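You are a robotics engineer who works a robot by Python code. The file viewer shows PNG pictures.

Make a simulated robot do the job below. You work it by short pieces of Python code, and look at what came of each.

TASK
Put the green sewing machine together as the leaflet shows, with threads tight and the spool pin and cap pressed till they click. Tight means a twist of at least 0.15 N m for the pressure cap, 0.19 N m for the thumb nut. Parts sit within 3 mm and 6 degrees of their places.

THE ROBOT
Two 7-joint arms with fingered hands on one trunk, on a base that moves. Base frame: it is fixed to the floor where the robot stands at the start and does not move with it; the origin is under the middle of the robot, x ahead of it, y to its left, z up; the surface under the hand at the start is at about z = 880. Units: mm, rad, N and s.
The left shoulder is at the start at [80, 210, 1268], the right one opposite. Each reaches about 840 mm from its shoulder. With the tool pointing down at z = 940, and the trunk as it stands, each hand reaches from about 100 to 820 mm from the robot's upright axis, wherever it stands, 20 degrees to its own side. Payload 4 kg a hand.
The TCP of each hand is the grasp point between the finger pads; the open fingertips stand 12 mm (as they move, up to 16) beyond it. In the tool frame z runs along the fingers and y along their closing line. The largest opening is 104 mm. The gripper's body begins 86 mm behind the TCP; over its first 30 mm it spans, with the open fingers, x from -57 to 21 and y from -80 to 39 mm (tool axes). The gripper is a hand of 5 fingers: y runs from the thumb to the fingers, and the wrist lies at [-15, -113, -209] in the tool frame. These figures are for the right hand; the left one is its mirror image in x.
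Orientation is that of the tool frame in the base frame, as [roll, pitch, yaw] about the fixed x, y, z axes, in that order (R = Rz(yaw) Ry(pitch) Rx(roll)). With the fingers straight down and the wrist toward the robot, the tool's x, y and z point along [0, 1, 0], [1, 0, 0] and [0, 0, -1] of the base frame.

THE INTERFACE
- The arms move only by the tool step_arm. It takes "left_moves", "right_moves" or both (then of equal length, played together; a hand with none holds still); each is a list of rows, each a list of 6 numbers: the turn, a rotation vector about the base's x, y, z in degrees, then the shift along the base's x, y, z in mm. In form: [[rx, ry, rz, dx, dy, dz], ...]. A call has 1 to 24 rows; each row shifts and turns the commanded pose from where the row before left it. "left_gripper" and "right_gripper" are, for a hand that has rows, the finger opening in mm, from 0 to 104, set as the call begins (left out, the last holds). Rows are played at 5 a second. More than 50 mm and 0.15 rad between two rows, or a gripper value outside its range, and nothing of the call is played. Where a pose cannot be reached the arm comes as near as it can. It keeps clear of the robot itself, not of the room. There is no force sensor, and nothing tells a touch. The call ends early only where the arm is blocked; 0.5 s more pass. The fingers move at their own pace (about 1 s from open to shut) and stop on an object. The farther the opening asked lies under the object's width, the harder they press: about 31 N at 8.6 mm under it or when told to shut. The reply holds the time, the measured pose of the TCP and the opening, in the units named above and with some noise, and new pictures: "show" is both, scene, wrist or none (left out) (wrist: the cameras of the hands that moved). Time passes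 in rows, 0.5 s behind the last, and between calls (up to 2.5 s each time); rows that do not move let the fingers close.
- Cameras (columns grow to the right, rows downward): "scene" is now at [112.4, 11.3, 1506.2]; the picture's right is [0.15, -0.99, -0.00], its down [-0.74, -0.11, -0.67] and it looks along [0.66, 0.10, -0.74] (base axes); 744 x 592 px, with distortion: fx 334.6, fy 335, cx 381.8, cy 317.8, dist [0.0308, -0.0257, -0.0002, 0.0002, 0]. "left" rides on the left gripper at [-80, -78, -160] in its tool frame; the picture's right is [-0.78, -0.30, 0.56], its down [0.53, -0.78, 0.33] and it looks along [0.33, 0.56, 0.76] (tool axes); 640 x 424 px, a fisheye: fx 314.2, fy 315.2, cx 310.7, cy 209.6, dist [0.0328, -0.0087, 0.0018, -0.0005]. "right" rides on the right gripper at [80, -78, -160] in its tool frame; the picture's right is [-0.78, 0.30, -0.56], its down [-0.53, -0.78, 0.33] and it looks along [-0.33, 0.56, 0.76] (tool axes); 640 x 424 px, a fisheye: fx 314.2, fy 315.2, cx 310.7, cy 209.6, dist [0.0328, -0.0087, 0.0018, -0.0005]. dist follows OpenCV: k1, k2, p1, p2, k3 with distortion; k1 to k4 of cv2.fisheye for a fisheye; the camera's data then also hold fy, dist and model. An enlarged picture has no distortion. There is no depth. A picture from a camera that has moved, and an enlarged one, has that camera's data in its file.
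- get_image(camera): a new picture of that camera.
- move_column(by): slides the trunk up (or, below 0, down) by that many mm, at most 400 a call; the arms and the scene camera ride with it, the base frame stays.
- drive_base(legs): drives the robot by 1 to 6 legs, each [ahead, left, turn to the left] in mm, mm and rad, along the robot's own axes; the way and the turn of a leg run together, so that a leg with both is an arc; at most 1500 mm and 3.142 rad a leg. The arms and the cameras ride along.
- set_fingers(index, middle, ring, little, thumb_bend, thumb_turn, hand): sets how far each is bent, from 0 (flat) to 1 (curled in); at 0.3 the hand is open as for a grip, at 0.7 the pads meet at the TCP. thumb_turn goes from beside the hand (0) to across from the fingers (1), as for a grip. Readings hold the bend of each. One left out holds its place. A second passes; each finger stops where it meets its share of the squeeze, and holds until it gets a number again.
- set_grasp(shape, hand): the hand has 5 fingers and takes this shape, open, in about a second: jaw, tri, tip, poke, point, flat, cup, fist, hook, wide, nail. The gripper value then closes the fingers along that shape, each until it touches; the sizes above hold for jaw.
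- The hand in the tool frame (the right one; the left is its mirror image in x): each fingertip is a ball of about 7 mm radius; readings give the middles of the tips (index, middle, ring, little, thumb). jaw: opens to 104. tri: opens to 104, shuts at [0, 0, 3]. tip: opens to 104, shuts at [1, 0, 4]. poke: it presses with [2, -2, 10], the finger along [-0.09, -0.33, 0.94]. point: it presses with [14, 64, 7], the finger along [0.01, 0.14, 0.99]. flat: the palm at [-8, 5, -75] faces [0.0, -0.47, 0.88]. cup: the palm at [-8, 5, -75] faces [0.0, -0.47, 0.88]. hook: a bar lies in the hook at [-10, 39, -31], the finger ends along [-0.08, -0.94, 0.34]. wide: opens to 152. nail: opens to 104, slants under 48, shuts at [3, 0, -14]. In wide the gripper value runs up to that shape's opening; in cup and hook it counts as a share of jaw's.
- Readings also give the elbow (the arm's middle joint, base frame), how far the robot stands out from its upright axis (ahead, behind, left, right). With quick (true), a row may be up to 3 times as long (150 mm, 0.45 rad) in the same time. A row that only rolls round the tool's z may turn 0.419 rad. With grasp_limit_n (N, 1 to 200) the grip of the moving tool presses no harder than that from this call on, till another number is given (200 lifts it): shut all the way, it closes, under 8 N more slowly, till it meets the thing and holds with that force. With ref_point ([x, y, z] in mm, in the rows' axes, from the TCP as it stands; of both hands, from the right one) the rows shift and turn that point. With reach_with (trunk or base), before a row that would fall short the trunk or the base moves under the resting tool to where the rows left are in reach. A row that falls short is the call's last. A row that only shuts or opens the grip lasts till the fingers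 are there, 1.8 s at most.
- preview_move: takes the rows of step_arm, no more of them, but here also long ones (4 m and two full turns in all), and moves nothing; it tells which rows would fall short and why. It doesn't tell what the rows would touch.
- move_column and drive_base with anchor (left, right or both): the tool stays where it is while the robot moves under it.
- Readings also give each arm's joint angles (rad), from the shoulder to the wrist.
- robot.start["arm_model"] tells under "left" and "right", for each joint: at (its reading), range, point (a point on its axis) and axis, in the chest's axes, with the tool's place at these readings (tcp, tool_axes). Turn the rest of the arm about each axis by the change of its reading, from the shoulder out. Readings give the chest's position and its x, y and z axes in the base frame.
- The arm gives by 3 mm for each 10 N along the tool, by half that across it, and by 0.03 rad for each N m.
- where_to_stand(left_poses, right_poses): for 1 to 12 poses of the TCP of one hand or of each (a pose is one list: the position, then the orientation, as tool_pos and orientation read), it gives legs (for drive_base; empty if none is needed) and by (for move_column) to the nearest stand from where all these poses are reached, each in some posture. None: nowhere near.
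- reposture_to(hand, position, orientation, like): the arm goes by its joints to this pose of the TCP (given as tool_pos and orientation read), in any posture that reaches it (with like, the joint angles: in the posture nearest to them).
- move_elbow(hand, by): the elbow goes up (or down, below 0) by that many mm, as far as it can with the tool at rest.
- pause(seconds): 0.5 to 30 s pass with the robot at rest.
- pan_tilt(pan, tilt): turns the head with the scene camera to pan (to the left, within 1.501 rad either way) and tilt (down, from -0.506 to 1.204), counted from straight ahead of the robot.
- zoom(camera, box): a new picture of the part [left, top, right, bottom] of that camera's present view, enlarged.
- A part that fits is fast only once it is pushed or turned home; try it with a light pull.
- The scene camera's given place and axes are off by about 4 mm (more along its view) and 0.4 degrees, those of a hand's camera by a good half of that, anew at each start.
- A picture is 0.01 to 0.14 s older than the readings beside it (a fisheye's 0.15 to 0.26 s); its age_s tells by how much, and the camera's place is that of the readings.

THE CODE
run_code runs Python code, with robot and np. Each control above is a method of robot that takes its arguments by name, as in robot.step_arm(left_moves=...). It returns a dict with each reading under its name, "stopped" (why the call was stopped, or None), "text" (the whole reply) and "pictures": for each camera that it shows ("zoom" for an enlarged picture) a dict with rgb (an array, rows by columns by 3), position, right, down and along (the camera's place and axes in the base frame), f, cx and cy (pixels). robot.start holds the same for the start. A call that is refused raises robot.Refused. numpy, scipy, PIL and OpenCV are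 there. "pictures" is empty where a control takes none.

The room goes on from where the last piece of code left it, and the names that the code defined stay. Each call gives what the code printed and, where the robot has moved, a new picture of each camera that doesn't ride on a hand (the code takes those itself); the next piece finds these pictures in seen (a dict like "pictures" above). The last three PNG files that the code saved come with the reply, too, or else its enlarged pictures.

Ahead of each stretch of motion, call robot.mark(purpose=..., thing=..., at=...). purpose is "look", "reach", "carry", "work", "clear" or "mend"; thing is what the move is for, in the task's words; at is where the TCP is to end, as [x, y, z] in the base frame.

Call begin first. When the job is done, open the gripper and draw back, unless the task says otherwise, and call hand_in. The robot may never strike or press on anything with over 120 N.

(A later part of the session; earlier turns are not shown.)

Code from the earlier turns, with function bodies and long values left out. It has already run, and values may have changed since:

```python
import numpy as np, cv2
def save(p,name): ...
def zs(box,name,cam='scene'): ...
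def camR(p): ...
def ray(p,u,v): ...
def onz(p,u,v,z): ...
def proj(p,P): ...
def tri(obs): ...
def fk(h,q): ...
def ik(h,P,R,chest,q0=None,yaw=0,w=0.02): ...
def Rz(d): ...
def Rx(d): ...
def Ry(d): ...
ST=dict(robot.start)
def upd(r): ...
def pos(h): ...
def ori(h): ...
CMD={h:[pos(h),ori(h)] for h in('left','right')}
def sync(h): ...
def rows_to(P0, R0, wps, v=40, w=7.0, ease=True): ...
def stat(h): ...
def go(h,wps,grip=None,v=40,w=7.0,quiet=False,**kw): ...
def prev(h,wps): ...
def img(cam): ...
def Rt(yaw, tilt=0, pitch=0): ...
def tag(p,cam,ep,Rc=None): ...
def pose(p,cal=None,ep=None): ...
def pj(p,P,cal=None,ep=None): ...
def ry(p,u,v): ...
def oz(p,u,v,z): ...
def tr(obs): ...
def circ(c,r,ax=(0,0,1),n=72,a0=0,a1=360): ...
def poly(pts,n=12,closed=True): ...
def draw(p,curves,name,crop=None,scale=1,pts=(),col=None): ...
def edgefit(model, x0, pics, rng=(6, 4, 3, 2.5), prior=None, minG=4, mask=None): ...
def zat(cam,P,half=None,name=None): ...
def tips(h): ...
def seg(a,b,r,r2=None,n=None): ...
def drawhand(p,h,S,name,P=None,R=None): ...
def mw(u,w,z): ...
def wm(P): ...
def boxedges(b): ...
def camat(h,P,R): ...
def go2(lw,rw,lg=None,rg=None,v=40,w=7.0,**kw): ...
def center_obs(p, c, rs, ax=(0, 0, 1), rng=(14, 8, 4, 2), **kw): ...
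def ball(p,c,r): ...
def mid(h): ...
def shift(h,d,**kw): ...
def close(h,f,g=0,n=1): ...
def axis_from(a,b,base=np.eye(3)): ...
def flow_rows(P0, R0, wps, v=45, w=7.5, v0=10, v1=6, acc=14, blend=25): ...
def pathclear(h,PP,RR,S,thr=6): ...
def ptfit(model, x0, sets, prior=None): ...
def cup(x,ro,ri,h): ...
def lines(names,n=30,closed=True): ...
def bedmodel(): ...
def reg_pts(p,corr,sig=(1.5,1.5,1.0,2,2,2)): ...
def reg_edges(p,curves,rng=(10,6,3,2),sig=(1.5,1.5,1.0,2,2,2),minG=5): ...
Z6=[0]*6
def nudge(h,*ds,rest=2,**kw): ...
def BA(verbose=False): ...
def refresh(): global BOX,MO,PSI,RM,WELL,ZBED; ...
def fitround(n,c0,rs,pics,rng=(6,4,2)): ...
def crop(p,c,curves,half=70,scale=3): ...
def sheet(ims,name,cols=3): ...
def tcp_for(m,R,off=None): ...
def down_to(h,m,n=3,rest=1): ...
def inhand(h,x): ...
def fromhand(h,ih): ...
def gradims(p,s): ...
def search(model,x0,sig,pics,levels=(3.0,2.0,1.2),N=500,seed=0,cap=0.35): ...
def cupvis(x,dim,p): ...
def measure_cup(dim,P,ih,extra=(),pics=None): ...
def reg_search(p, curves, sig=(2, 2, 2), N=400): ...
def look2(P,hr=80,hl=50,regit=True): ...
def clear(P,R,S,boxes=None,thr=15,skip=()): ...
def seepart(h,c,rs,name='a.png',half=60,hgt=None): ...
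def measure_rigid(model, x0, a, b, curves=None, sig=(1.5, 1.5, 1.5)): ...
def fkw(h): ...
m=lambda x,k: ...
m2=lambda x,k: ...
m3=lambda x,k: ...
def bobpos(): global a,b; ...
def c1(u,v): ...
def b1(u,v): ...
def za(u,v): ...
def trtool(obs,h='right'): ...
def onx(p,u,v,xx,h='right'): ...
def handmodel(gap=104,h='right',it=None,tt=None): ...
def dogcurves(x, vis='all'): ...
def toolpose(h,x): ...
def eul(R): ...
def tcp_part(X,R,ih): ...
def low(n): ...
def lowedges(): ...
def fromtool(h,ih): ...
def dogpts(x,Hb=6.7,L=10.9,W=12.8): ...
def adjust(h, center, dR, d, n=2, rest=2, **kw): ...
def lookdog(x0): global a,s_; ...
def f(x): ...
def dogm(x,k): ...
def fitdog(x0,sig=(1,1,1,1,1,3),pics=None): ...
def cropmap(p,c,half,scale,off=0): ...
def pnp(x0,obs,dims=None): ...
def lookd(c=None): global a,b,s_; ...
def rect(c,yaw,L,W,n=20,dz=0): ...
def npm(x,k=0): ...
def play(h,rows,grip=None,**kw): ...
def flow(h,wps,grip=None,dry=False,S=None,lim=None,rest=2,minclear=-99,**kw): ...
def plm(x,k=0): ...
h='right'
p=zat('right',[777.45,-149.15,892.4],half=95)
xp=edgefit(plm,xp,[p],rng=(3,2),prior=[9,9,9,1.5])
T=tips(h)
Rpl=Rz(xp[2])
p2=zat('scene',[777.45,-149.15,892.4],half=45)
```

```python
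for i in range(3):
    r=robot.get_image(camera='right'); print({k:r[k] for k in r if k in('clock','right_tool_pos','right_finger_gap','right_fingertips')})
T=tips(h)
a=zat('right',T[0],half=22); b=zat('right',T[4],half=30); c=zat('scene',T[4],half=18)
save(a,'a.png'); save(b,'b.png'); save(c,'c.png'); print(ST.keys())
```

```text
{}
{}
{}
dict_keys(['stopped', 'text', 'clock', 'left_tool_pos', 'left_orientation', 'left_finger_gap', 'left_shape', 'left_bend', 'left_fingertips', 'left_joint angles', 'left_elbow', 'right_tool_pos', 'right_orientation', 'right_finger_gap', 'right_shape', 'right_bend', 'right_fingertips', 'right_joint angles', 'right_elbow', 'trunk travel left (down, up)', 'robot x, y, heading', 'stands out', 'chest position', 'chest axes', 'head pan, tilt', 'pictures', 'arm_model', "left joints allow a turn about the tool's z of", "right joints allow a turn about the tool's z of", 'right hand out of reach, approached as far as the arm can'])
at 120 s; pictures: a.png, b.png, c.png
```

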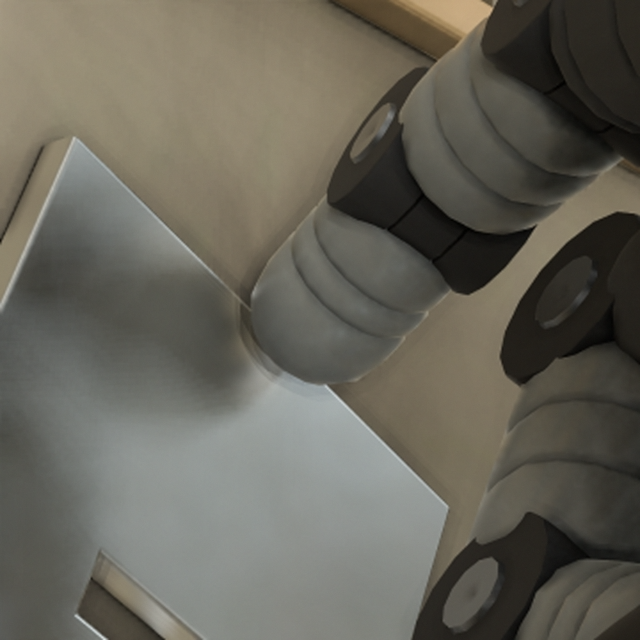

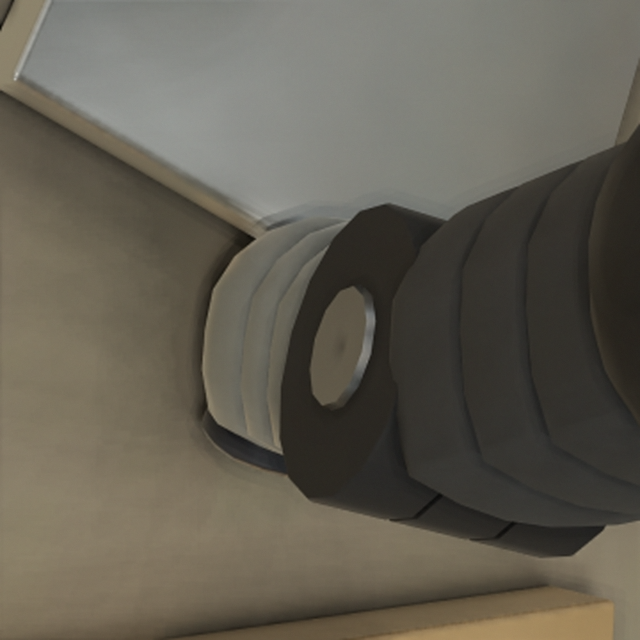

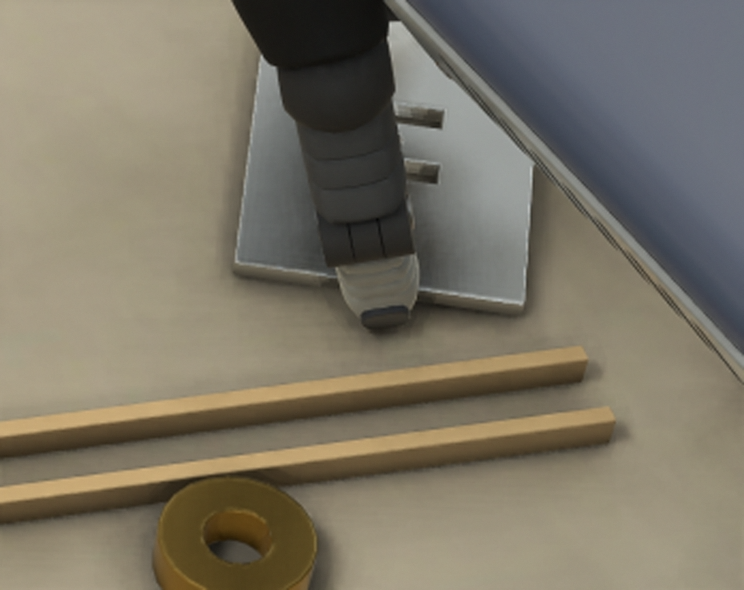

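```python
robot.mark(purpose='carry',thing='needle plate',at=[769,-143,900])
P0,R0=CMD[h]; cen=np.array([776.6,-148,893]); dR=Rz(73)
R1=dR@R0; P1=np.array([769,-143,0])+dR@(P0-cen)*[1,1,0]+[0,0,P0[2]+3]
flow(h,[(P0+[0,0,3],R0),(P1,R1)],v=30,w=6,v0=4,v1=8,acc=10,blend=2,rest=2)
p=zat('right',[769,-143,893],half=95)
xp=search(plm,[769,-143,140,893.5],[2.5,2.5,3,1],[p],N=300)
xp=edgefit(plm,xp,[p],rng=(3,2),prior=[9,9,9,1.5])
T=tips(h); draw(p,plm(xp)+[ball(p,T[0],7),ball(p,T[4],7)],'a.png',pts=T[[0,4]])
Rpl=Rz(xp[2]); print((T[[0,4]]-[xp[0],xp[1],xp[3]])@Rpl)
p2=zat('scene',[769,-143,893],half=35); draw(p2,plm(xp)+[ball(p2,T[0],7),ball(p2,T[4],7)],'b.png',pts=T[[0,4]])
```

```text
rows 16 near {} | every row is in reach
right t 123.9 pos [ 767.3 -142.2  901.4] dev [-1.24 -0.72  1.61] rot dev [-0.11  0.   -0.29] gap 67.7
elbow [362.6, -221.0, 1093.7] [0.726, 0.991, -1.023, 0.904, 1.19, -0.991, -1.068]
search [ 776.65 -146.92  138.42  894.94] 31.0
fit [ 777.09 -147.01  138.48  894.83] med res 0.42 n 37
[[ 12.32 -29.78   8.49]
 [  8.8   39.97   4.51]]
at 126 s; pictures: scene, a.png, b.png
```

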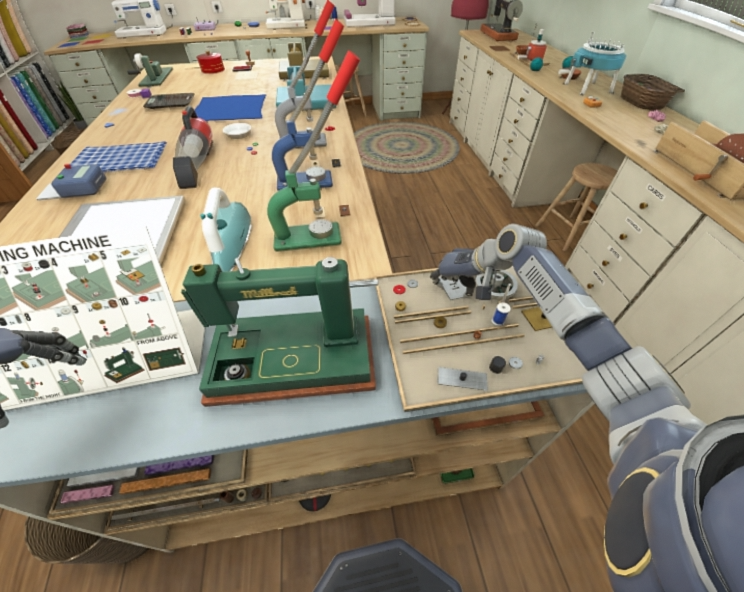

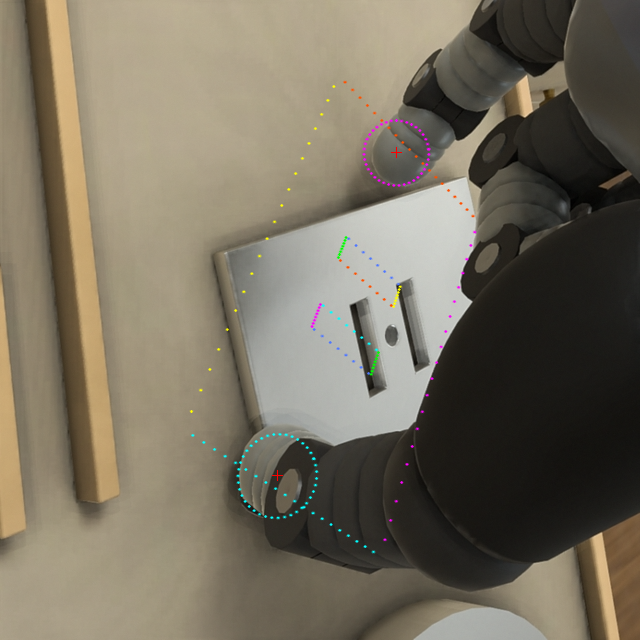

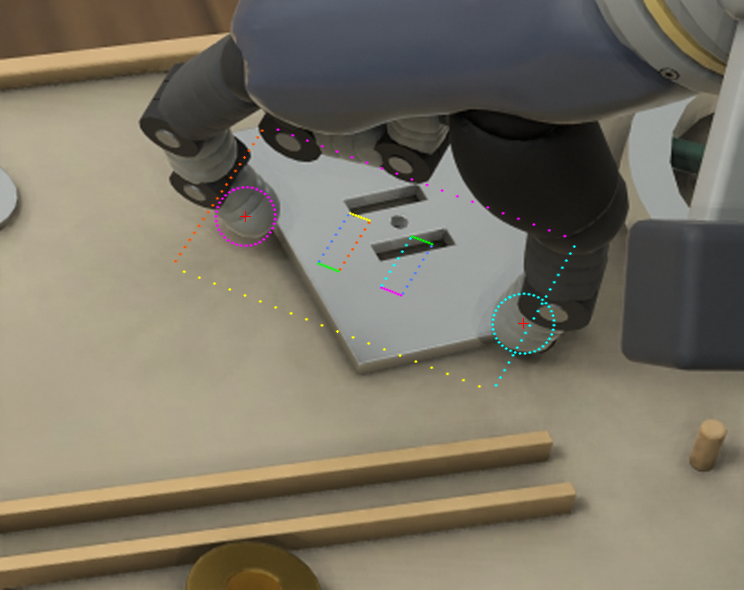

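```python
print(ST['clock'],ST['right_finger_gap'],ST['right_fingertips'],ST['right_bend'])
p=zat('right',[780,-150,893],half=105); p2=zat('scene',[780,-150,893],half=40)
print(oz(p2,372,300,893))
xp=search(plm,[785,-152,95,893.3],[6,6,10,0.01],[p],N=600)
xp=edgefit(plm,xp,[p],rng=(3,2),prior=[9,9,9,1.5])
T=tips(h); draw(p,plm(xp)+[ball(p,T[0],7),ball(p,T[4],7)],'a.png',pts=T[[0,4]])
draw(p2,plm(xp)+[ball(p2,T[0],7),ball(p2,T[4],7)],'b.png',pts=T[[0,4]])
Rpl=Rz(xp[2]); print((T[[0,4]]-[xp[0],xp[1],xp[3]])@Rpl)
```

```text
123.9 67.7 [[0.6, 32.7, -2.2], [-8.1, -3.1, -56.9], [-24.7, -5.0, -64.7], [-36.4, -5.9, -70.1], [-0.4, -37.1, 2.3]] [0.53, 1.0, 1.0, 1.0, 0.47, 1.0]
[ 774.46 -148.83  893.  ]
search [ 787.36 -155.8    95.05  893.32] 91.7
fit [ 787.52 -155.81   94.6   893.31] med res 0.25 n 111
[[ 39.13  -3.24  10.01]
 [-11.75  44.6    6.03]]
at 128 s; pictures: a.png, b.png
```

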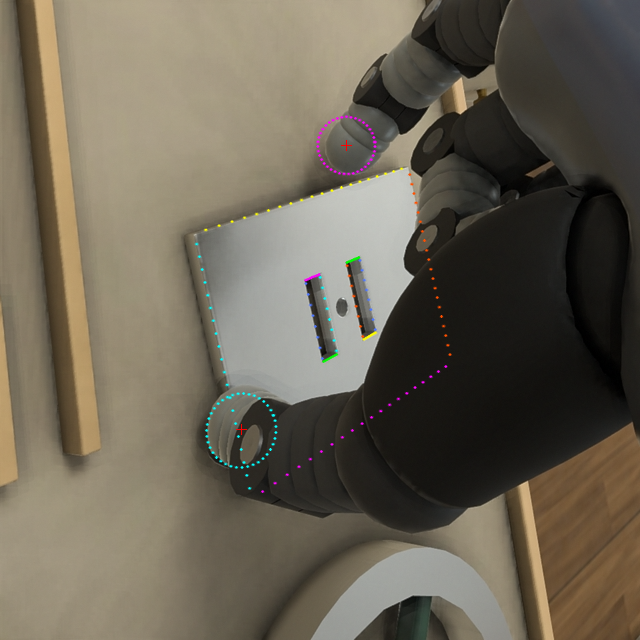

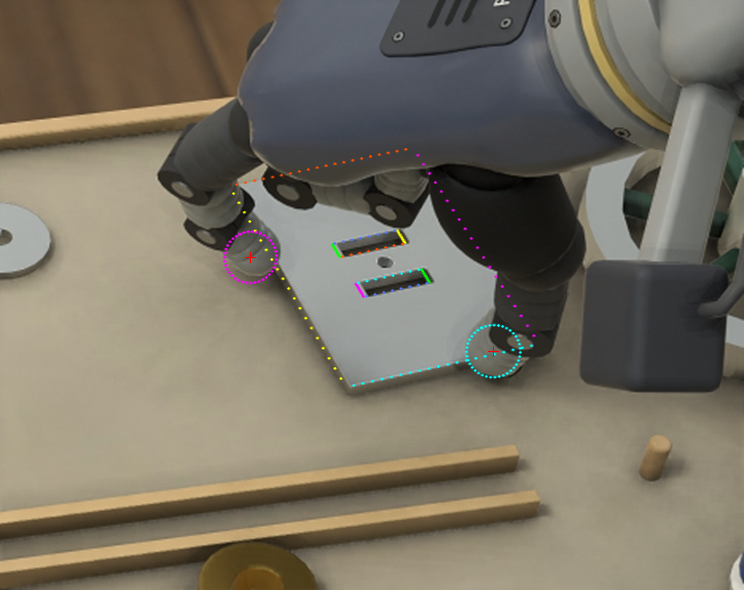

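```python
robot.mark(purpose='mend',thing='needle plate',at=[787.5,-155.8,899])
NPc=np.array([787.5,-155.8,893.3]); Rn=Rt(4.6,0)
P0,R0=CMD[h]
prev(h,[(P0+[0,0,14],R0),([787.5,-155.8,916],Rn),([787.5,-155.8,896],Rn),([706,-138,908],Rt(50,0))])
print(ST['trunk travel left (down, up)'],ST['right_joint angles'])
```

```text
every row is in reach
right fingertips at the last pose, as now bent (base frame): [[727.0, -114.0, 910.0], [710.0, -146.0, 965.0], [722.0, -158.0, 972.0], [730.0, -166.0, 978.0], [682.0, -166.0, 905.0]]
[-642.0, 198.0] [0.726, 0.991, -1.023, 0.904, 1.19, -0.991, -1.068]
at 128 s; pictures: scene
```

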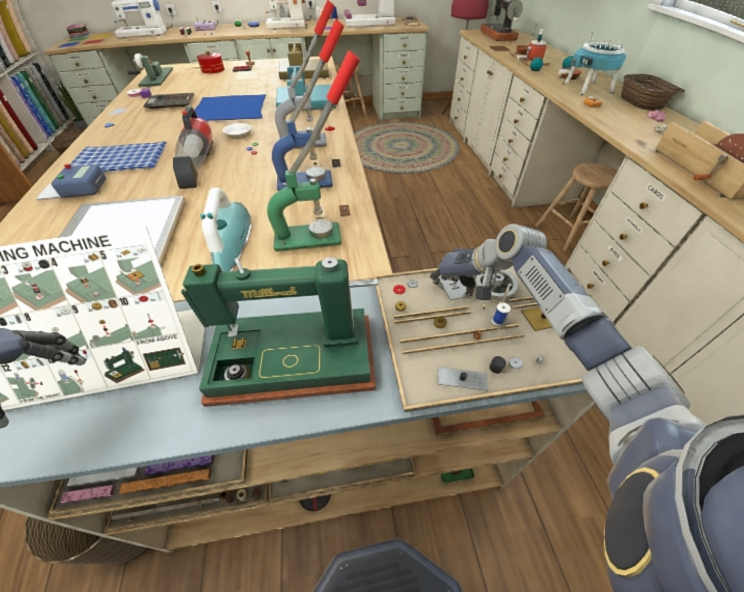

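```python
flow(h,[(P0+[0,0,14],R0),([787.5,-155.8,918],Rn)],grip=90,v=40,w=7.5,v0=7,v1=10,blend=8,rest=0)
upd(robot.set_grasp(shape='tri',hand=h)); print(ST['right_fingertips'],ST['right_bend'],ST['right_finger_gap'])
p=zat('right',NPc,half=105)
xp=search(plm,[787.5,-155.8,94.6,893.3],[3,3,3,0.01],[p],N=300)
xp=edgefit(plm,xp,[p],rng=(3,2),prior=[9,9,9,1.5])
T=tips(h); draw(p,plm(xp)+[ball(p,T[i],7) for i in (0,1,4)],'a.png',pts=T[[0,1,4]])
Rpl=Rz(xp[2]); print((T[[0,1,4]]-[xp[0],xp[1],xp[3]])@Rpl)
```

```text
rows 10 near {} | every row is in reach
right t 132.7 pos [ 787.8 -156.2  917.3] dev [ 0.3 -0.4 -0.7] rot dev [-0.17 -0.05 -0.  ] gap 90.0
elbow [374.9, -214.9, 1103.0] [0.674, 1.018, -1.005, 0.922, 0.812, -0.969, -0.021]
[[8.1, 57.5, 3.6], [-8.5, 52.2, 4.0], [-25.4, -6.8, -55.6], [-35.8, -8.4, -62.2], [0.2, -58.1, 1.8]] [0.31, 0.35, 0.95, 0.96, 0.3, 0.97] 99.7
search [ 787.18 -156.07   94.79  893.29] 114.1
fit [ 787.27 -156.16   94.69  892.99] med res 0.24 n 133
[[  7.74 -57.8   19.81]
 [ -8.86 -52.51  19.46]
 [ -0.19  57.8   21.57]]
at 134 s; pictures: scene, a.png
```

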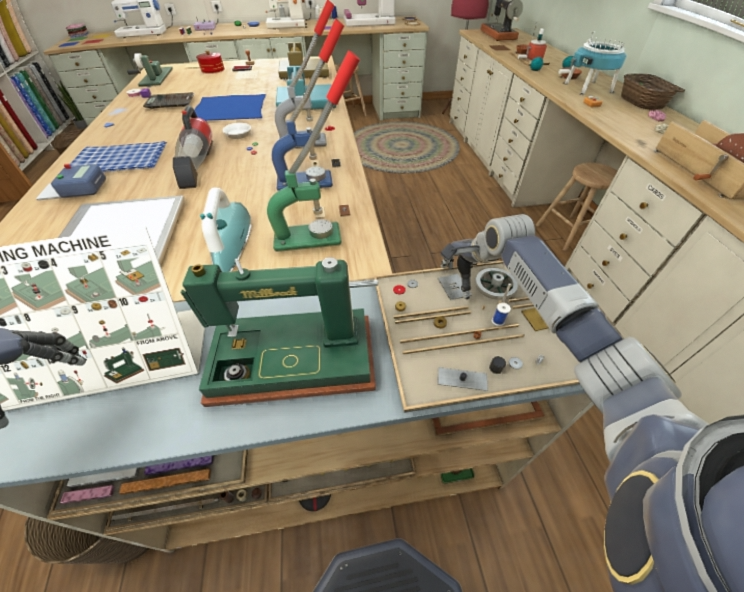

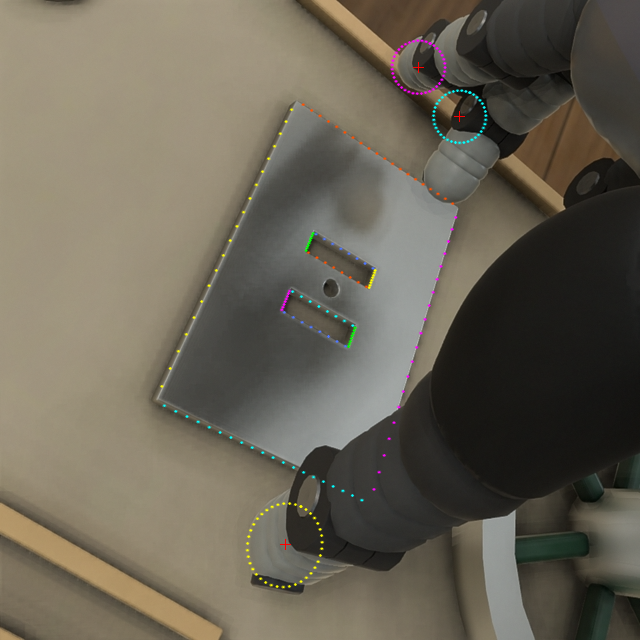

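```python
robot.mark(purpose='reach',thing='needle plate',at=[787.3,-156.1,899])
nudge(h,(-0.3,0,-7),(0,0,-6),(0,0,-3),rest=3,grip=85)
print(ST['right_fingertips'],ST['right_bend'])
def seeplate(x0,sig=(2,2,2,0.01),name='a.png',idx=(0,1,4),half=100):
    p=zat('right',[x0[0],x0[1],x0[3]],half=half)
    x=search(plm,x0,sig,[p],N=250)
    x=edgefit(plm,x,[p],rng=(3,2),prior=[9,9,9,3])
    T=tips(h); draw(p,plm(x)+[ball(p,T[i],7) for i in idx],name,pts=T[list(idx)])
    print((T[list(idx)]-[x[0],x[1],x[3]])@Rz(x[2])); return x,p
xp,p=seeplate([787.3,-156.1,94.7,893.2])
```

```text
right t 135.3 pos [ 787.7 -156.5  902.1] dev [ 0.5 -0.7  0.1] rot dev [-0.17 -0.05  0.11] gap 84.3
[[7.7, 50.4, 4.7], [-9.0, 51.0, 4.0], [-25.4, -6.8, -55.6], [-36.0, -8.5, -61.0], [0.5, -51.2, 3.2]] [0.37, 0.37, 0.95, 0.96, 0.38, 0.98]
search [ 786.17 -156.77   94.53  893.22] 110.0
fit [ 785.85 -156.53   94.64  893.94] med res 0.26 n 130
[[  7.63 -52.25   3.46]
 [ -9.07 -52.86   4.21]
 [  0.31  49.35   4.92]]
at 135 s; pictures: scene, a.png
```

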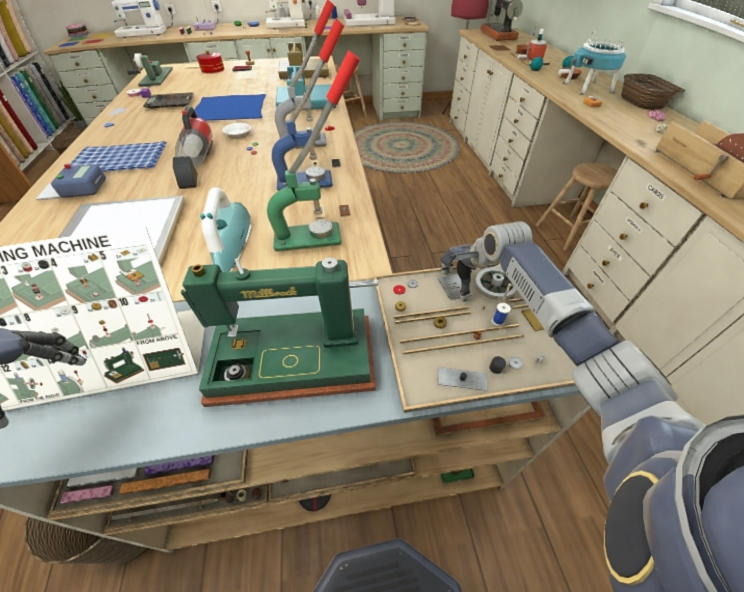

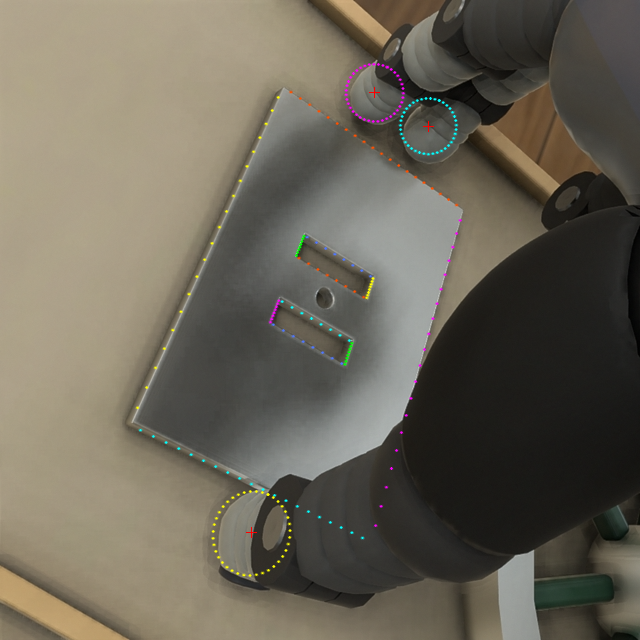

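```python
ax=Rz(4.6)@np.array([0,-0.7,0.])
nudge(h,(*ax,-1.3,0,0),(0,0,-2.5),(0,0,-3),rest=2,grip=80)
print(ST['right_fingertips'],ST['right_bend'])
xp,p=seeplate([787.0,-156.3,94.7,893.4])
```

```text
right t 136.4 pos [ 787.4 -154.8  898.8] dev [1.5 1.  2.3] rot dev [ 0.11  0.04 -0.06] gap 80.1
[[8.0, 47.0, 4.6], [-9.3, 47.3, 3.5], [-25.4, -6.8, -55.6], [-36.6, -8.5, -62.7], [-0.1, -48.4, 2.9]] [0.39, 0.39, 0.95, 0.96, 0.39, 0.99]
search [ 785.66 -155.6    94.54  893.42] 107.2
fit [ 785.54 -155.57   94.75  893.62] med res 0.25 n 124
[[  8.45 -49.     1.14]
 [ -8.86 -49.22   2.21]
 [  0.7   46.44   1.72]]
at 136 s; pictures: scene, a.png
```

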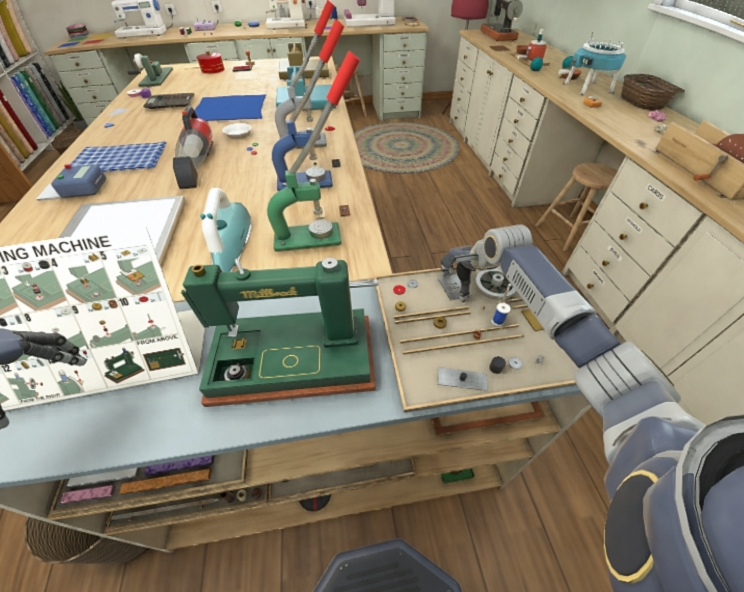

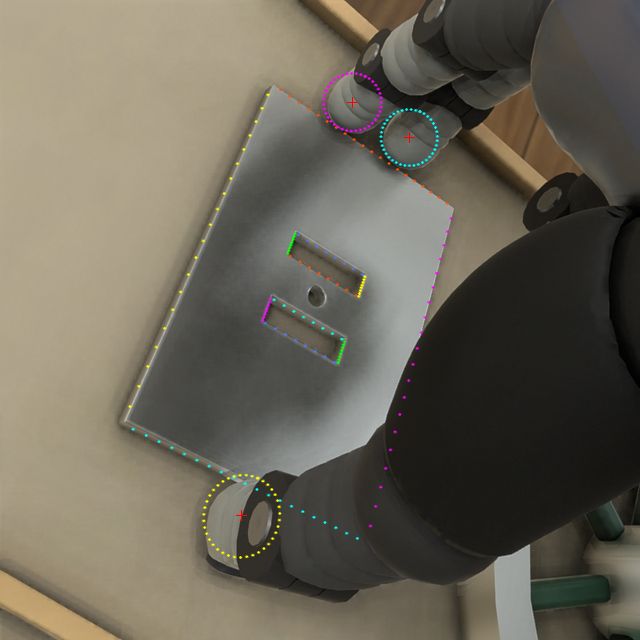

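```python
robot.mark(purpose='carry',thing='needle plate',at=[704.6,-138,905])
r=play(h,[Z6]*2,grip=72,grasp_limit_n=7); stat(h); print(ST['right_fingertips'])
nudge(h,(0,0,4),(0,0,8),rest=1); print(ST['right_fingertips'])
pA=zat('right',pos(h),half=100); TA=tips(h)
xA=search(plm,[pos(h)[0]-0.5,pos(h)[1],94.7,pos(h)[2]-7],[2,2,2,4],[pA],N=400)
xA=edgefit(plm,xA,[pA],rng=(3,2),prior=[9,9,9,5])
draw(pA,plm(xA)+[ball(pA,TA[i],7) for i in (0,1,4)],'a.png',pts=TA[[0,1,4]])
rel=(TA[[0,1,4]]-[xA[0],xA[1],xA[3]])@Rz(xA[2]); print(rel)
if xA[3]>897.5:
    P0,R0=CMD[h]; cen=np.array([xA[0],xA[1],xA[3]]); dR=Rz(140-xA[2])
    off=pos(h)-cen; P1=np.array([704.6,-138,cen[2]])+dR@off+(P0-pos(h))*[0,0,1]
    flow(h,[(P1,dR@R0)],v=30,w=8,v0=12,v1=12,acc=14,rest=1)
    pB=zat('right',pos(h),half=100); TB=tips(h); print(ST['right_fingertips'])
    xB=search(plm,[704.6,-138,140,xA[3]-1],[2,2,2,3],[pB],N=400)
    xB=edgefit(plm,xB,[pB],rng=(3,2),prior=[9,9,9,5])
    draw(pB,plm(xB)+[ball(pB,TB[i],7) for i in (0,1,4)],'b.png',pts=TB[[0,1,4]])
    print((TB[[0,1,4]]-[xB[0],xB[1],xB[3]])@Rz(xB[2]))
```

```text
right t 137.4 pos [ 787.9 -155.5  899.8] dev [2.  0.3 3.3] rot dev [ 0.07 -0.13  0.05] gap 74.5
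[[9.8, 44.8, 3.8], [-9.4, 44.3, 4.4], [-24.9, -6.6, -61.0], [-36.0, -7.5, -66.9], [-0.7, -45.8, 2.5]]
right t 138.5 pos [ 786.6 -156.4  908.4] dev [ 0.7 -0.6 -0.1] rot dev [ 0.11  0.1  -0.  ] gap 71.3
[[8.3, 42.1, 3.5], [-8.7, 43.3, 3.9], [-24.6, -7.6, -54.7], [-36.7, -7.8, -61.9], [0.0, -43.5, 4.0]]
search [ 785.17 -156.03   94.91  893.86] 116.9
fit [ 785.24 -156.11   94.8   893.7 ] med res 0.26 n 132
[[  7.75 -43.5   11.66]
 [ -9.25 -44.64  11.24]
 [ -0.24  42.12  10.24]]
at 138 s; pictures: scene, a.png
```

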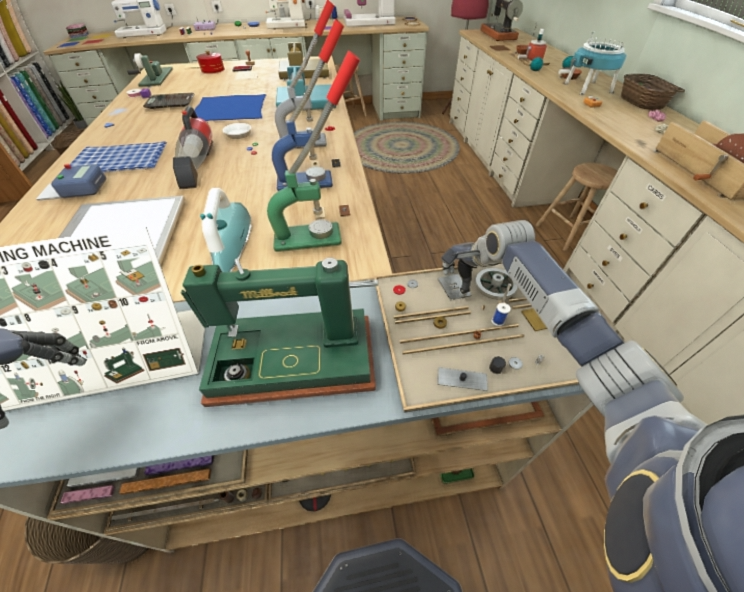

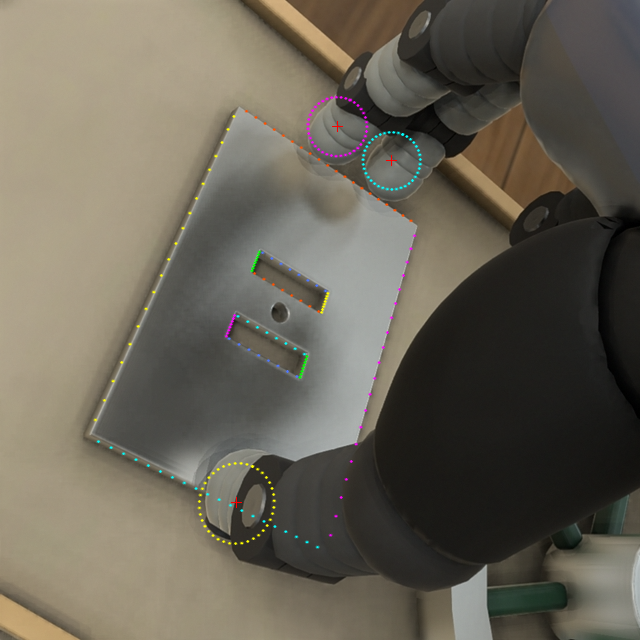

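```python
robot.mark(purpose='mend',thing='needle plate',at=[785.2,-156,898])
print(CMD[h][0])
nudge(h,(-0.8,0.2,0),(0,0,-5),(0,0,-5),(0,0,-4.5),rest=2,grip=80)
print(ST['right_fingertips'],CMD[h][0])
xp,p=seeplate([785.3,-156.1,94.8,893.6])
P0,R0=CMD[h]
prev(h,[(P0+[-15,3,18],R0),(P0+[-80.5,18,18],R0),(P0+[-80.5,18,13],R0)])
```

```text
[ 785.9 -155.8  908.5]
right t 140.2 pos [ 786.9 -153.8  898.7] dev [1.8 1.8 4.7] rot dev [ 0.01 -0.14  0.05] gap 79.8
[[9.4, 46.4, 4.3], [-9.0, 47.4, 4.4], [-24.6, -7.6, -54.7], [-36.7, -7.8, -61.9], [0.8, -48.7, 2.7]] [ 785.1 -155.6  894. ]
search [ 785.18 -156.23   94.64  893.6 ] 103.1
fit [ 784.84 -156.02   94.74  894.25] med res 0.29 n 122
[[ 11.37 -48.71   0.83]
 [ -7.03 -49.68   0.74]
 [  2.92  46.42   1.04]]
every row is in reach
right fingertips at the last pose, as now bent (base frame): [[751.0, -125.0, 904.0], [753.0, -143.0, 904.0], [699.0, -163.0, 962.0], [699.0, -175.0, 969.0], [656.0, -142.0, 903.0]]
at 140 s; pictures: scene, a.png
```

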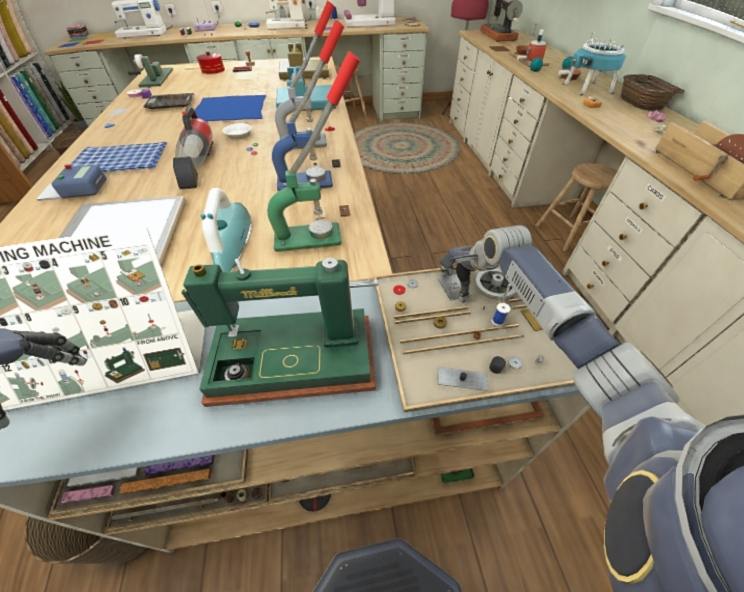

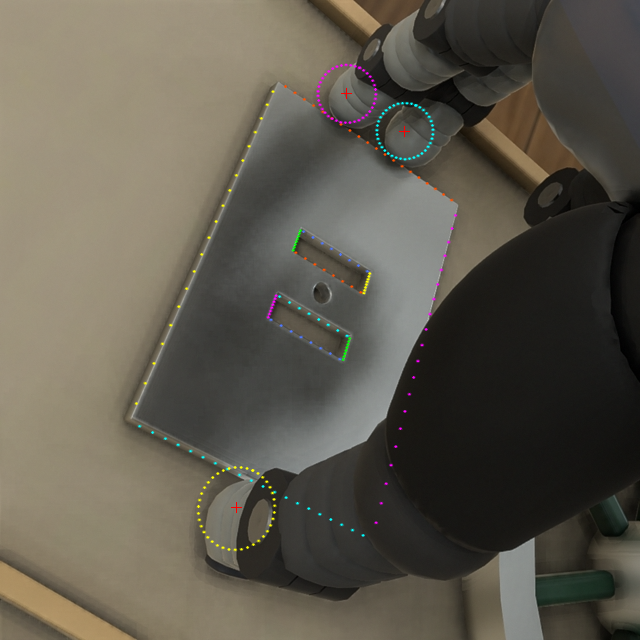

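```python
robot.mark(purpose='carry',thing='needle plate',at=[704.6,-138,907])
r=play(h,[Z6],grip=70,grasp_limit_n=12); stat(h); print(ST['right_fingertips'])
nudge(h,(-5,1,19),(-42,10,0),(-33.5,7,-1),(0,0,-4),rest=1); print(ST['right_fingertips'])
pB=zat('right',pos(h),half=110); TB=tips(h)
xB=search(plm,[706,-138,94.8,899.5],[6,4,4,2],[pB],N=600)
xB=edgefit(plm,xB,[pB],rng=(3,2),prior=[9,9,9,5])
draw(pB,plm(xB)+[ball(pB,TB[i],7) for i in (0,1,4)],'a.png',pts=TB[[0,1,4]])
print((TB[[0,1,4]]-[xB[0],xB[1],xB[3]])@Rz(xB[2]))
p2=zat('scene',[730,-143,896],half=45); draw(p2,plm(xB),'b.png')
```

```text
right t 140.9 pos [ 786.4 -153.6  898.5] dev [1.3 2.  4.5] rot dev [ 0.01 -0.14  0.05] gap 75.0
[[8.7, 45.2, 4.5], [-8.8, 45.9, 3.8], [-25.0, -7.2, -54.7], [-35.7, -7.6, -62.7], [-0.4, -46.8, 3.2]]
right t 142.4 pos [ 702.5 -138.3  909.2] dev [-2.1 -0.7  1.2] rot dev [ 0.06 -0.07  0.17] gap 69.1
[[9.3, 42.2, 3.5], [-8.7, 41.6, 3.3], [-25.0, -7.2, -54.7], [-36.2, -8.2, -61.9], [-0.1, -43.6, 3.7]]
search [ 695.68 -140.26   82.68  900.47] 43.7
fit [ 695.8  -139.92   83.17  900.67] med res 0.61 n 53
[[ 20.01 -45.97   5.62]
 [  2.25 -49.     5.79]
 [ -6.45  36.17   4.24]]
at 142 s; pictures: scene, a.png, b.png
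```

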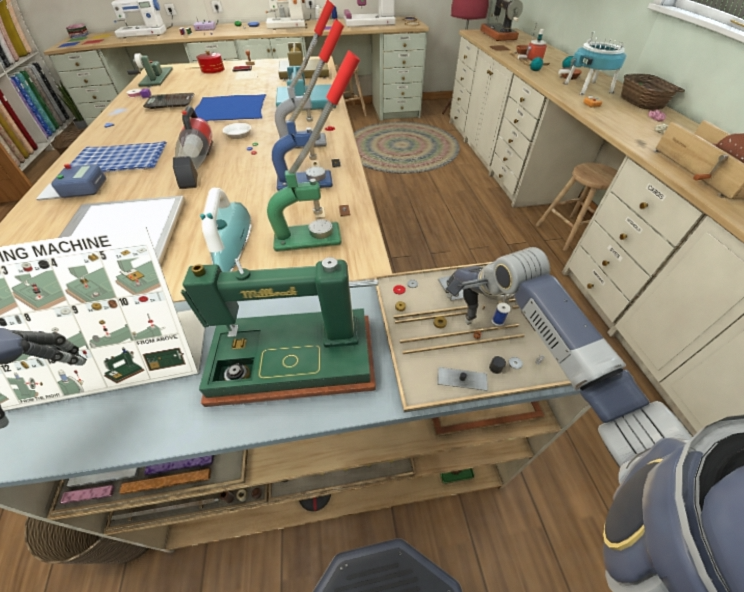

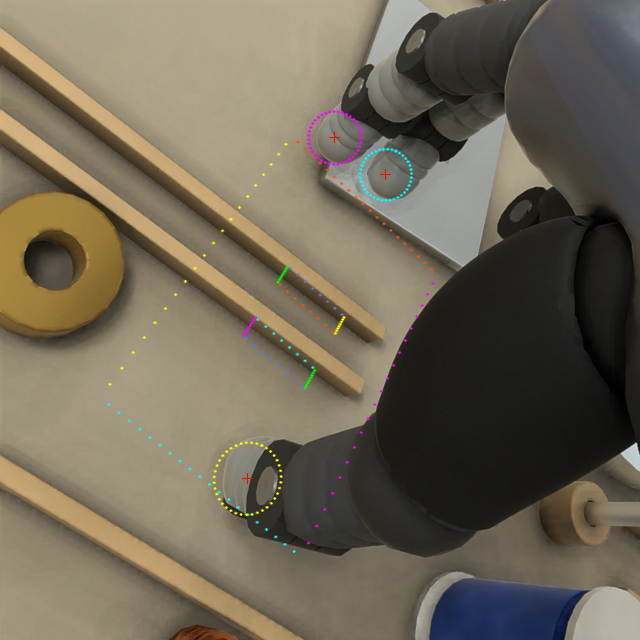

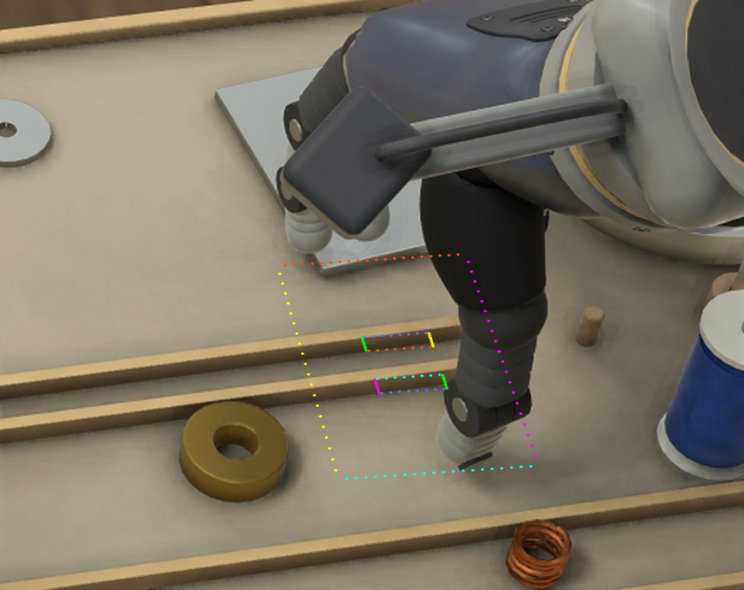

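```python
robot.mark(purpose='mend',thing='needle plate',at=[775,-156,922])
P0,R0=CMD[h]
flow(h,[(P0+[8,0,12],R0),([768,-156,920],Rt(4.6,0))],v=40,v0=10,v1=12,blend=10,rest=0)
upd(robot.set_grasp(shape='nail',hand=h))
play(h,[Z6],grip=38); print(ST['right_fingertips'],ST['right_bend'],ST['right_finger_gap'])
upd(robot.set_fingers(index=0.27,hand=h)); print(ST['right_fingertips'],ST['right_bend'],ST['right_finger_gap'])
p=zat('right',[785,-156,893.6],half=115); T=tips(h)
xp=search(plm,[785,-156,94.8,893.6],[4,4,4,0.01],[p],N=400)
xp=edgefit(plm,xp,[p],rng=(3,2),prior=[9,9,9,1.5])
draw(p,plm(xp)+[ball(p,T[i],7) for i in (0,4)],'a.png',pts=T[[0,4]])
b=zat('right',T[4],half=30); draw(b,[ball(b,T[4],7)],'b.png',pts=T[[4]])
c=zat('scene',T[4],half=20); draw(c,[ball(c,T[4],7)],'c.png',pts=T[[4]])
print((T[[0,4]]-[xp[0],xp[1],xp[3]])@Rz(xp[2]))
```

```text
rows 5 near {} | every row is in reach
right t 143.8 pos [ 770.5 -154.2  918.7] dev [ 2.5  1.8 -1.3] rot dev [0.06 0.03 0.22] gap 69.1
elbow [360.4, -220.0, 1092.0] [0.735, 0.979, -1.021, 1.03, 0.791, -1.007, 0.002]
[[2.3, 24.3, -14.4], [-8.7, -3.9, -48.3], [-25.0, -7.2, -54.7], [-36.2, -8.2, -61.9], [0.7, -26.3, -15.2]] [0.68, 0.93, 0.95, 0.96, 0.45, 1.0] 36.3
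[[5.7, 19.3, -10.0], [-8.8, -3.5, -47.2], [-24.9, -6.5, -55.4], [-35.8, -7.0, -60.7], [1.3, -27.4, -15.3]] [0.71, 0.93, 0.95, 0.96, 0.44, 1.0] 31.6
search [ 783.21 -157.48   95.26  893.61] 114.8
fit [ 782.85 -157.17   95.32  894.63] med res 0.42 n 137
[[ 9.61 -7.15 33.77]
 [ 5.7  39.6  39.08]]
at 148 s; pictures: scene, a.png, b.png, c.png
```

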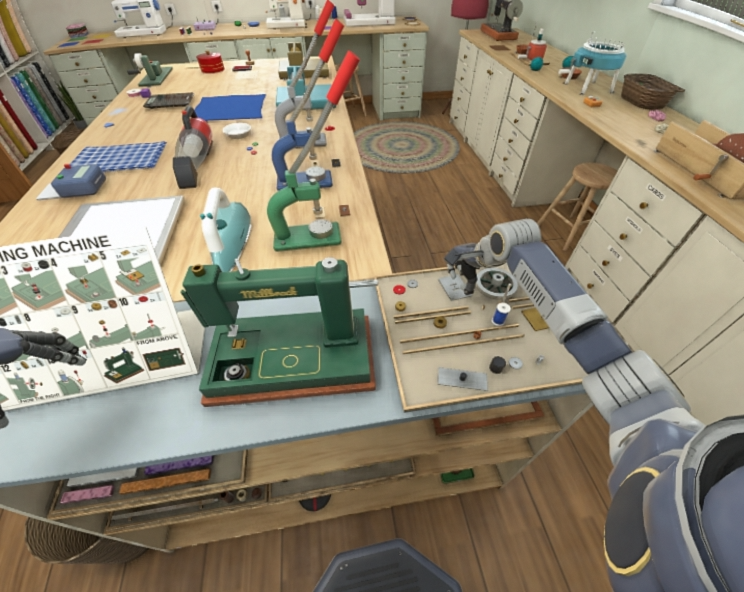

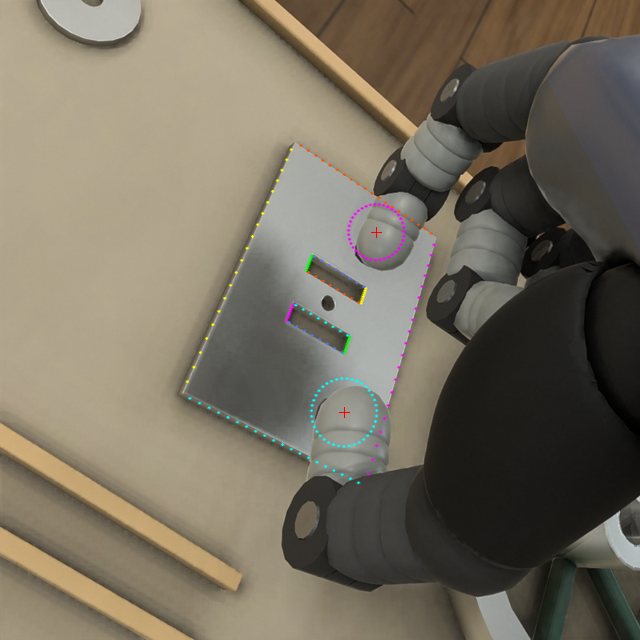

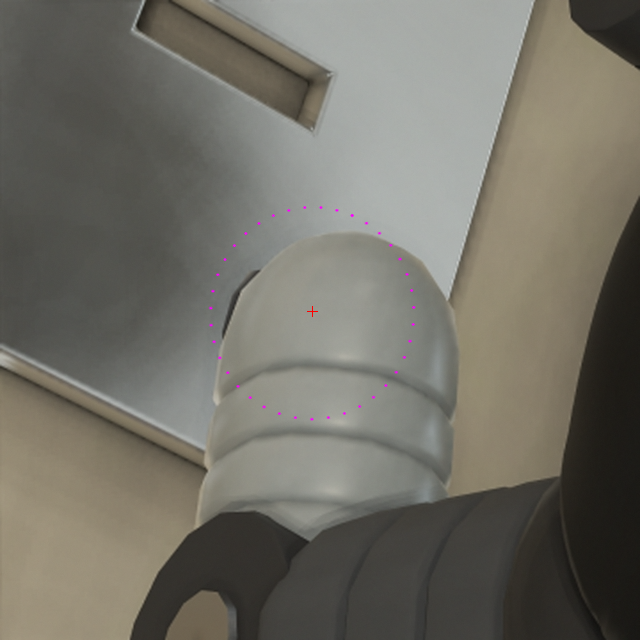

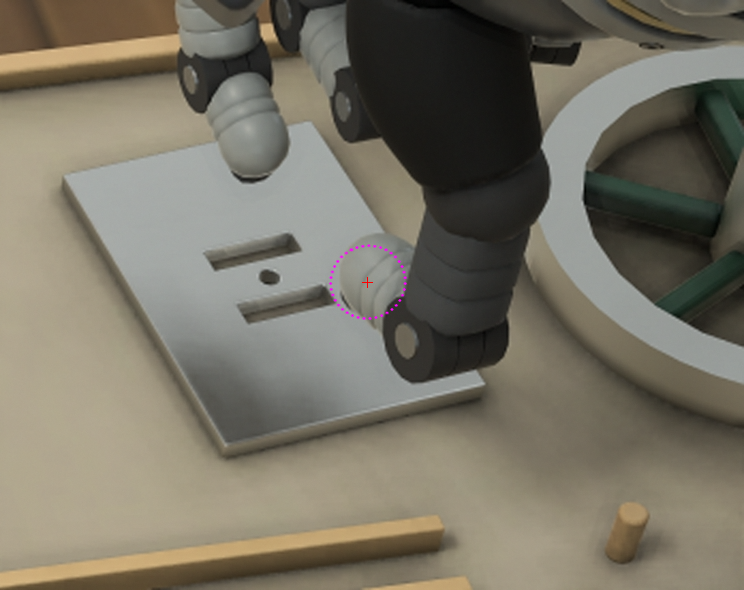

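```python
print(ST['text'][:1500])
r=upd(robot.set_fingers(index=0.27,hand=h)); print(r['text'][:300]); print(ST['right_fingertips'],ST['right_bend'],ST['right_finger_gap'])
```

```text
clock: 147.9
left_tool_pos: [559.8, 600.1, 1052.3]
left_orientation: [3.139, -0.002, 0.905]
left_finger_gap: 103.8
left_shape: jaw
left_bend: [0.3, 0.3, 0.3, 0.3, 0.3, 0.97]
left_fingertips: [[-6.2, 57.0, 3.4], [11.0, 58.9, 4.6], [27.5, 59.6, 0.2], [42.7, 57.4, -19.4], [-0.1, -58.9, 1.7]]
left_joint angles: [1.388, 1.058, -0.923, 1.473, 1.414, -1.628, -0.785]
left_elbow: [226.3, 632.1, 1110.8]
right_tool_pos: [770.3, -154.2, 918.4]
right_orientation: [3.142, -0.001, 1.653]
right_finger_gap: 31.6
right_shape: fingers
right_bend: [0.71, 0.93, 0.95, 0.96, 0.44, 1.0]
right_fingertips: [[5.7, 19.3, -10.0], [-8.8, -3.5, -47.2], [-24.9, -6.5, -55.4], [-35.8, -7.0, -60.7], [1.3, -27.4, -15.3]]
right_joint angles: [0.737, 0.977, -1.021, 1.031, 0.789, -1.005, 0.003]
right_elbow: [361.7, -218.1, 1090.8]
trunk travel left (down, up): [-642.0, 198.0]
robot x, y, heading: [110.1, 168.6, -0.002]
stands out: [717.0, 270.0, 569.0, 457.0]
chest position: [114.9, 166.7, 1266.5]
chest axes: [[1.0, -0.003, -0.0026], [0.003, 1.0, -0.0004], [0.0026, 0.0004, 1.0]]
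head pan, tilt: [-0.199, 0.869]
clock: 149.2
left_tool_pos: [559.8, 600.1, 1052.3]
left_orientation: [3.139, -0.002, 0.905]
left_finger_gap: 103.8
left_shape: jaw
left_bend: [0.3, 0.3, 0.3, 0.3, 0.3, 0.97]
left_fingertips: [[-6.2, 57.0, 3.4], [11.0, 58.9, 4.6], [27.5, 59.6, 0.2], [42.7, 57.4, -19.4], [-0.1, -58.9, 1.7]]
left_joint
[[6.5, 24.0, -3.0], [-8.8, -3.5, -47.2], [-24.9, -6.5, -55.4], [-35.8, -7.0, -60.7], [1.3, -27.4, -15.3]] [0.62, 0.93, 0.95, 0.96, 0.44, 1.0] 37.6
at 149 s; pictures: scene
```

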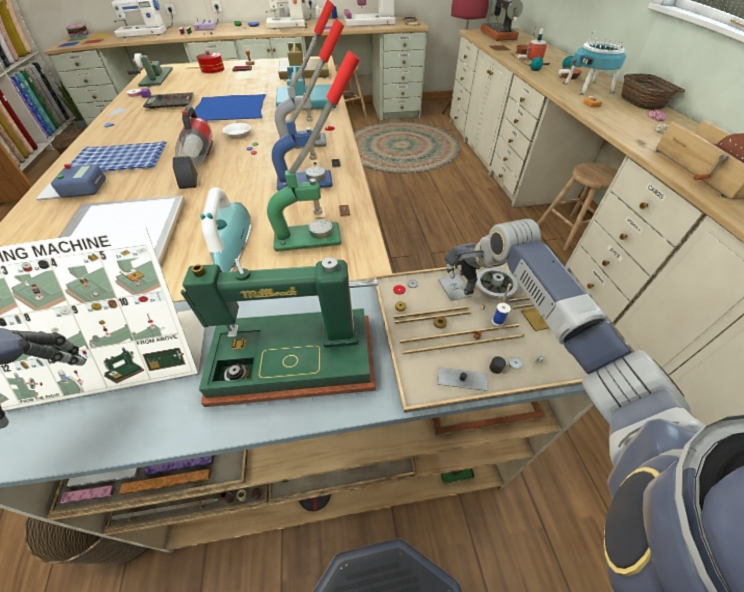

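```python
r=upd(robot.pause(seconds=0.5)); print(ST['clock'],ST['right_fingertips'],ST['right_bend'],ST['right_finger_gap'])
```

```text
149.7 [[6.0, 26.5, -3.3], [-8.8, -3.5, -47.2], [-24.9, -6.5, -55.4], [-35.8, -7.0, -60.7], [1.3, -27.4, -15.3]] [0.6, 0.93, 0.95, 0.96, 0.44, 1.0] 39.7
at 150 s; pictures: scene
```

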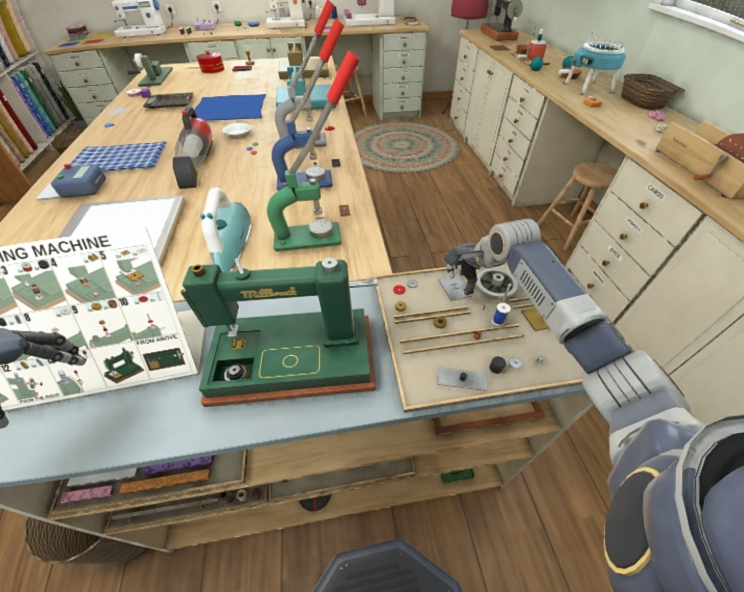

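```python
X,e=tr([(p,307,521),(c,405,341)]); Tt=ori(h).T@(X-pos(h)); print('thumb IP hub face',Tt,e)
X2,e=tr([(p,386,170),(c,190,75)]); print('index DIP hub face',ori(h).T@(X2-pos(h)),e)
X3,e=tr([(p,349,418),(c,373,272)]); print('thumb ball',ori(h).T@(X3-pos(h)),e)
for nm,cam,hf in(('a.png','scene',16),('b.png','right',45)):
    z=zat(cam,tips(h)[4]+[-6,0,0],half=hf); save(z,nm)
z=zat('left',tips(h)[4],half=20); save(z,'c.png')
```

```text
thumb IP hub face [  7.32 -52.56 -25.56] [0.28, 0.28]
index DIP hub face [ 19.12  21.21 -30.8 ] [0.49, 0.49]
thumb ball [  2.53 -30.03 -20.73] [0.04, 0.04]
at 150 s; pictures: a.png, b.png, c.png
```

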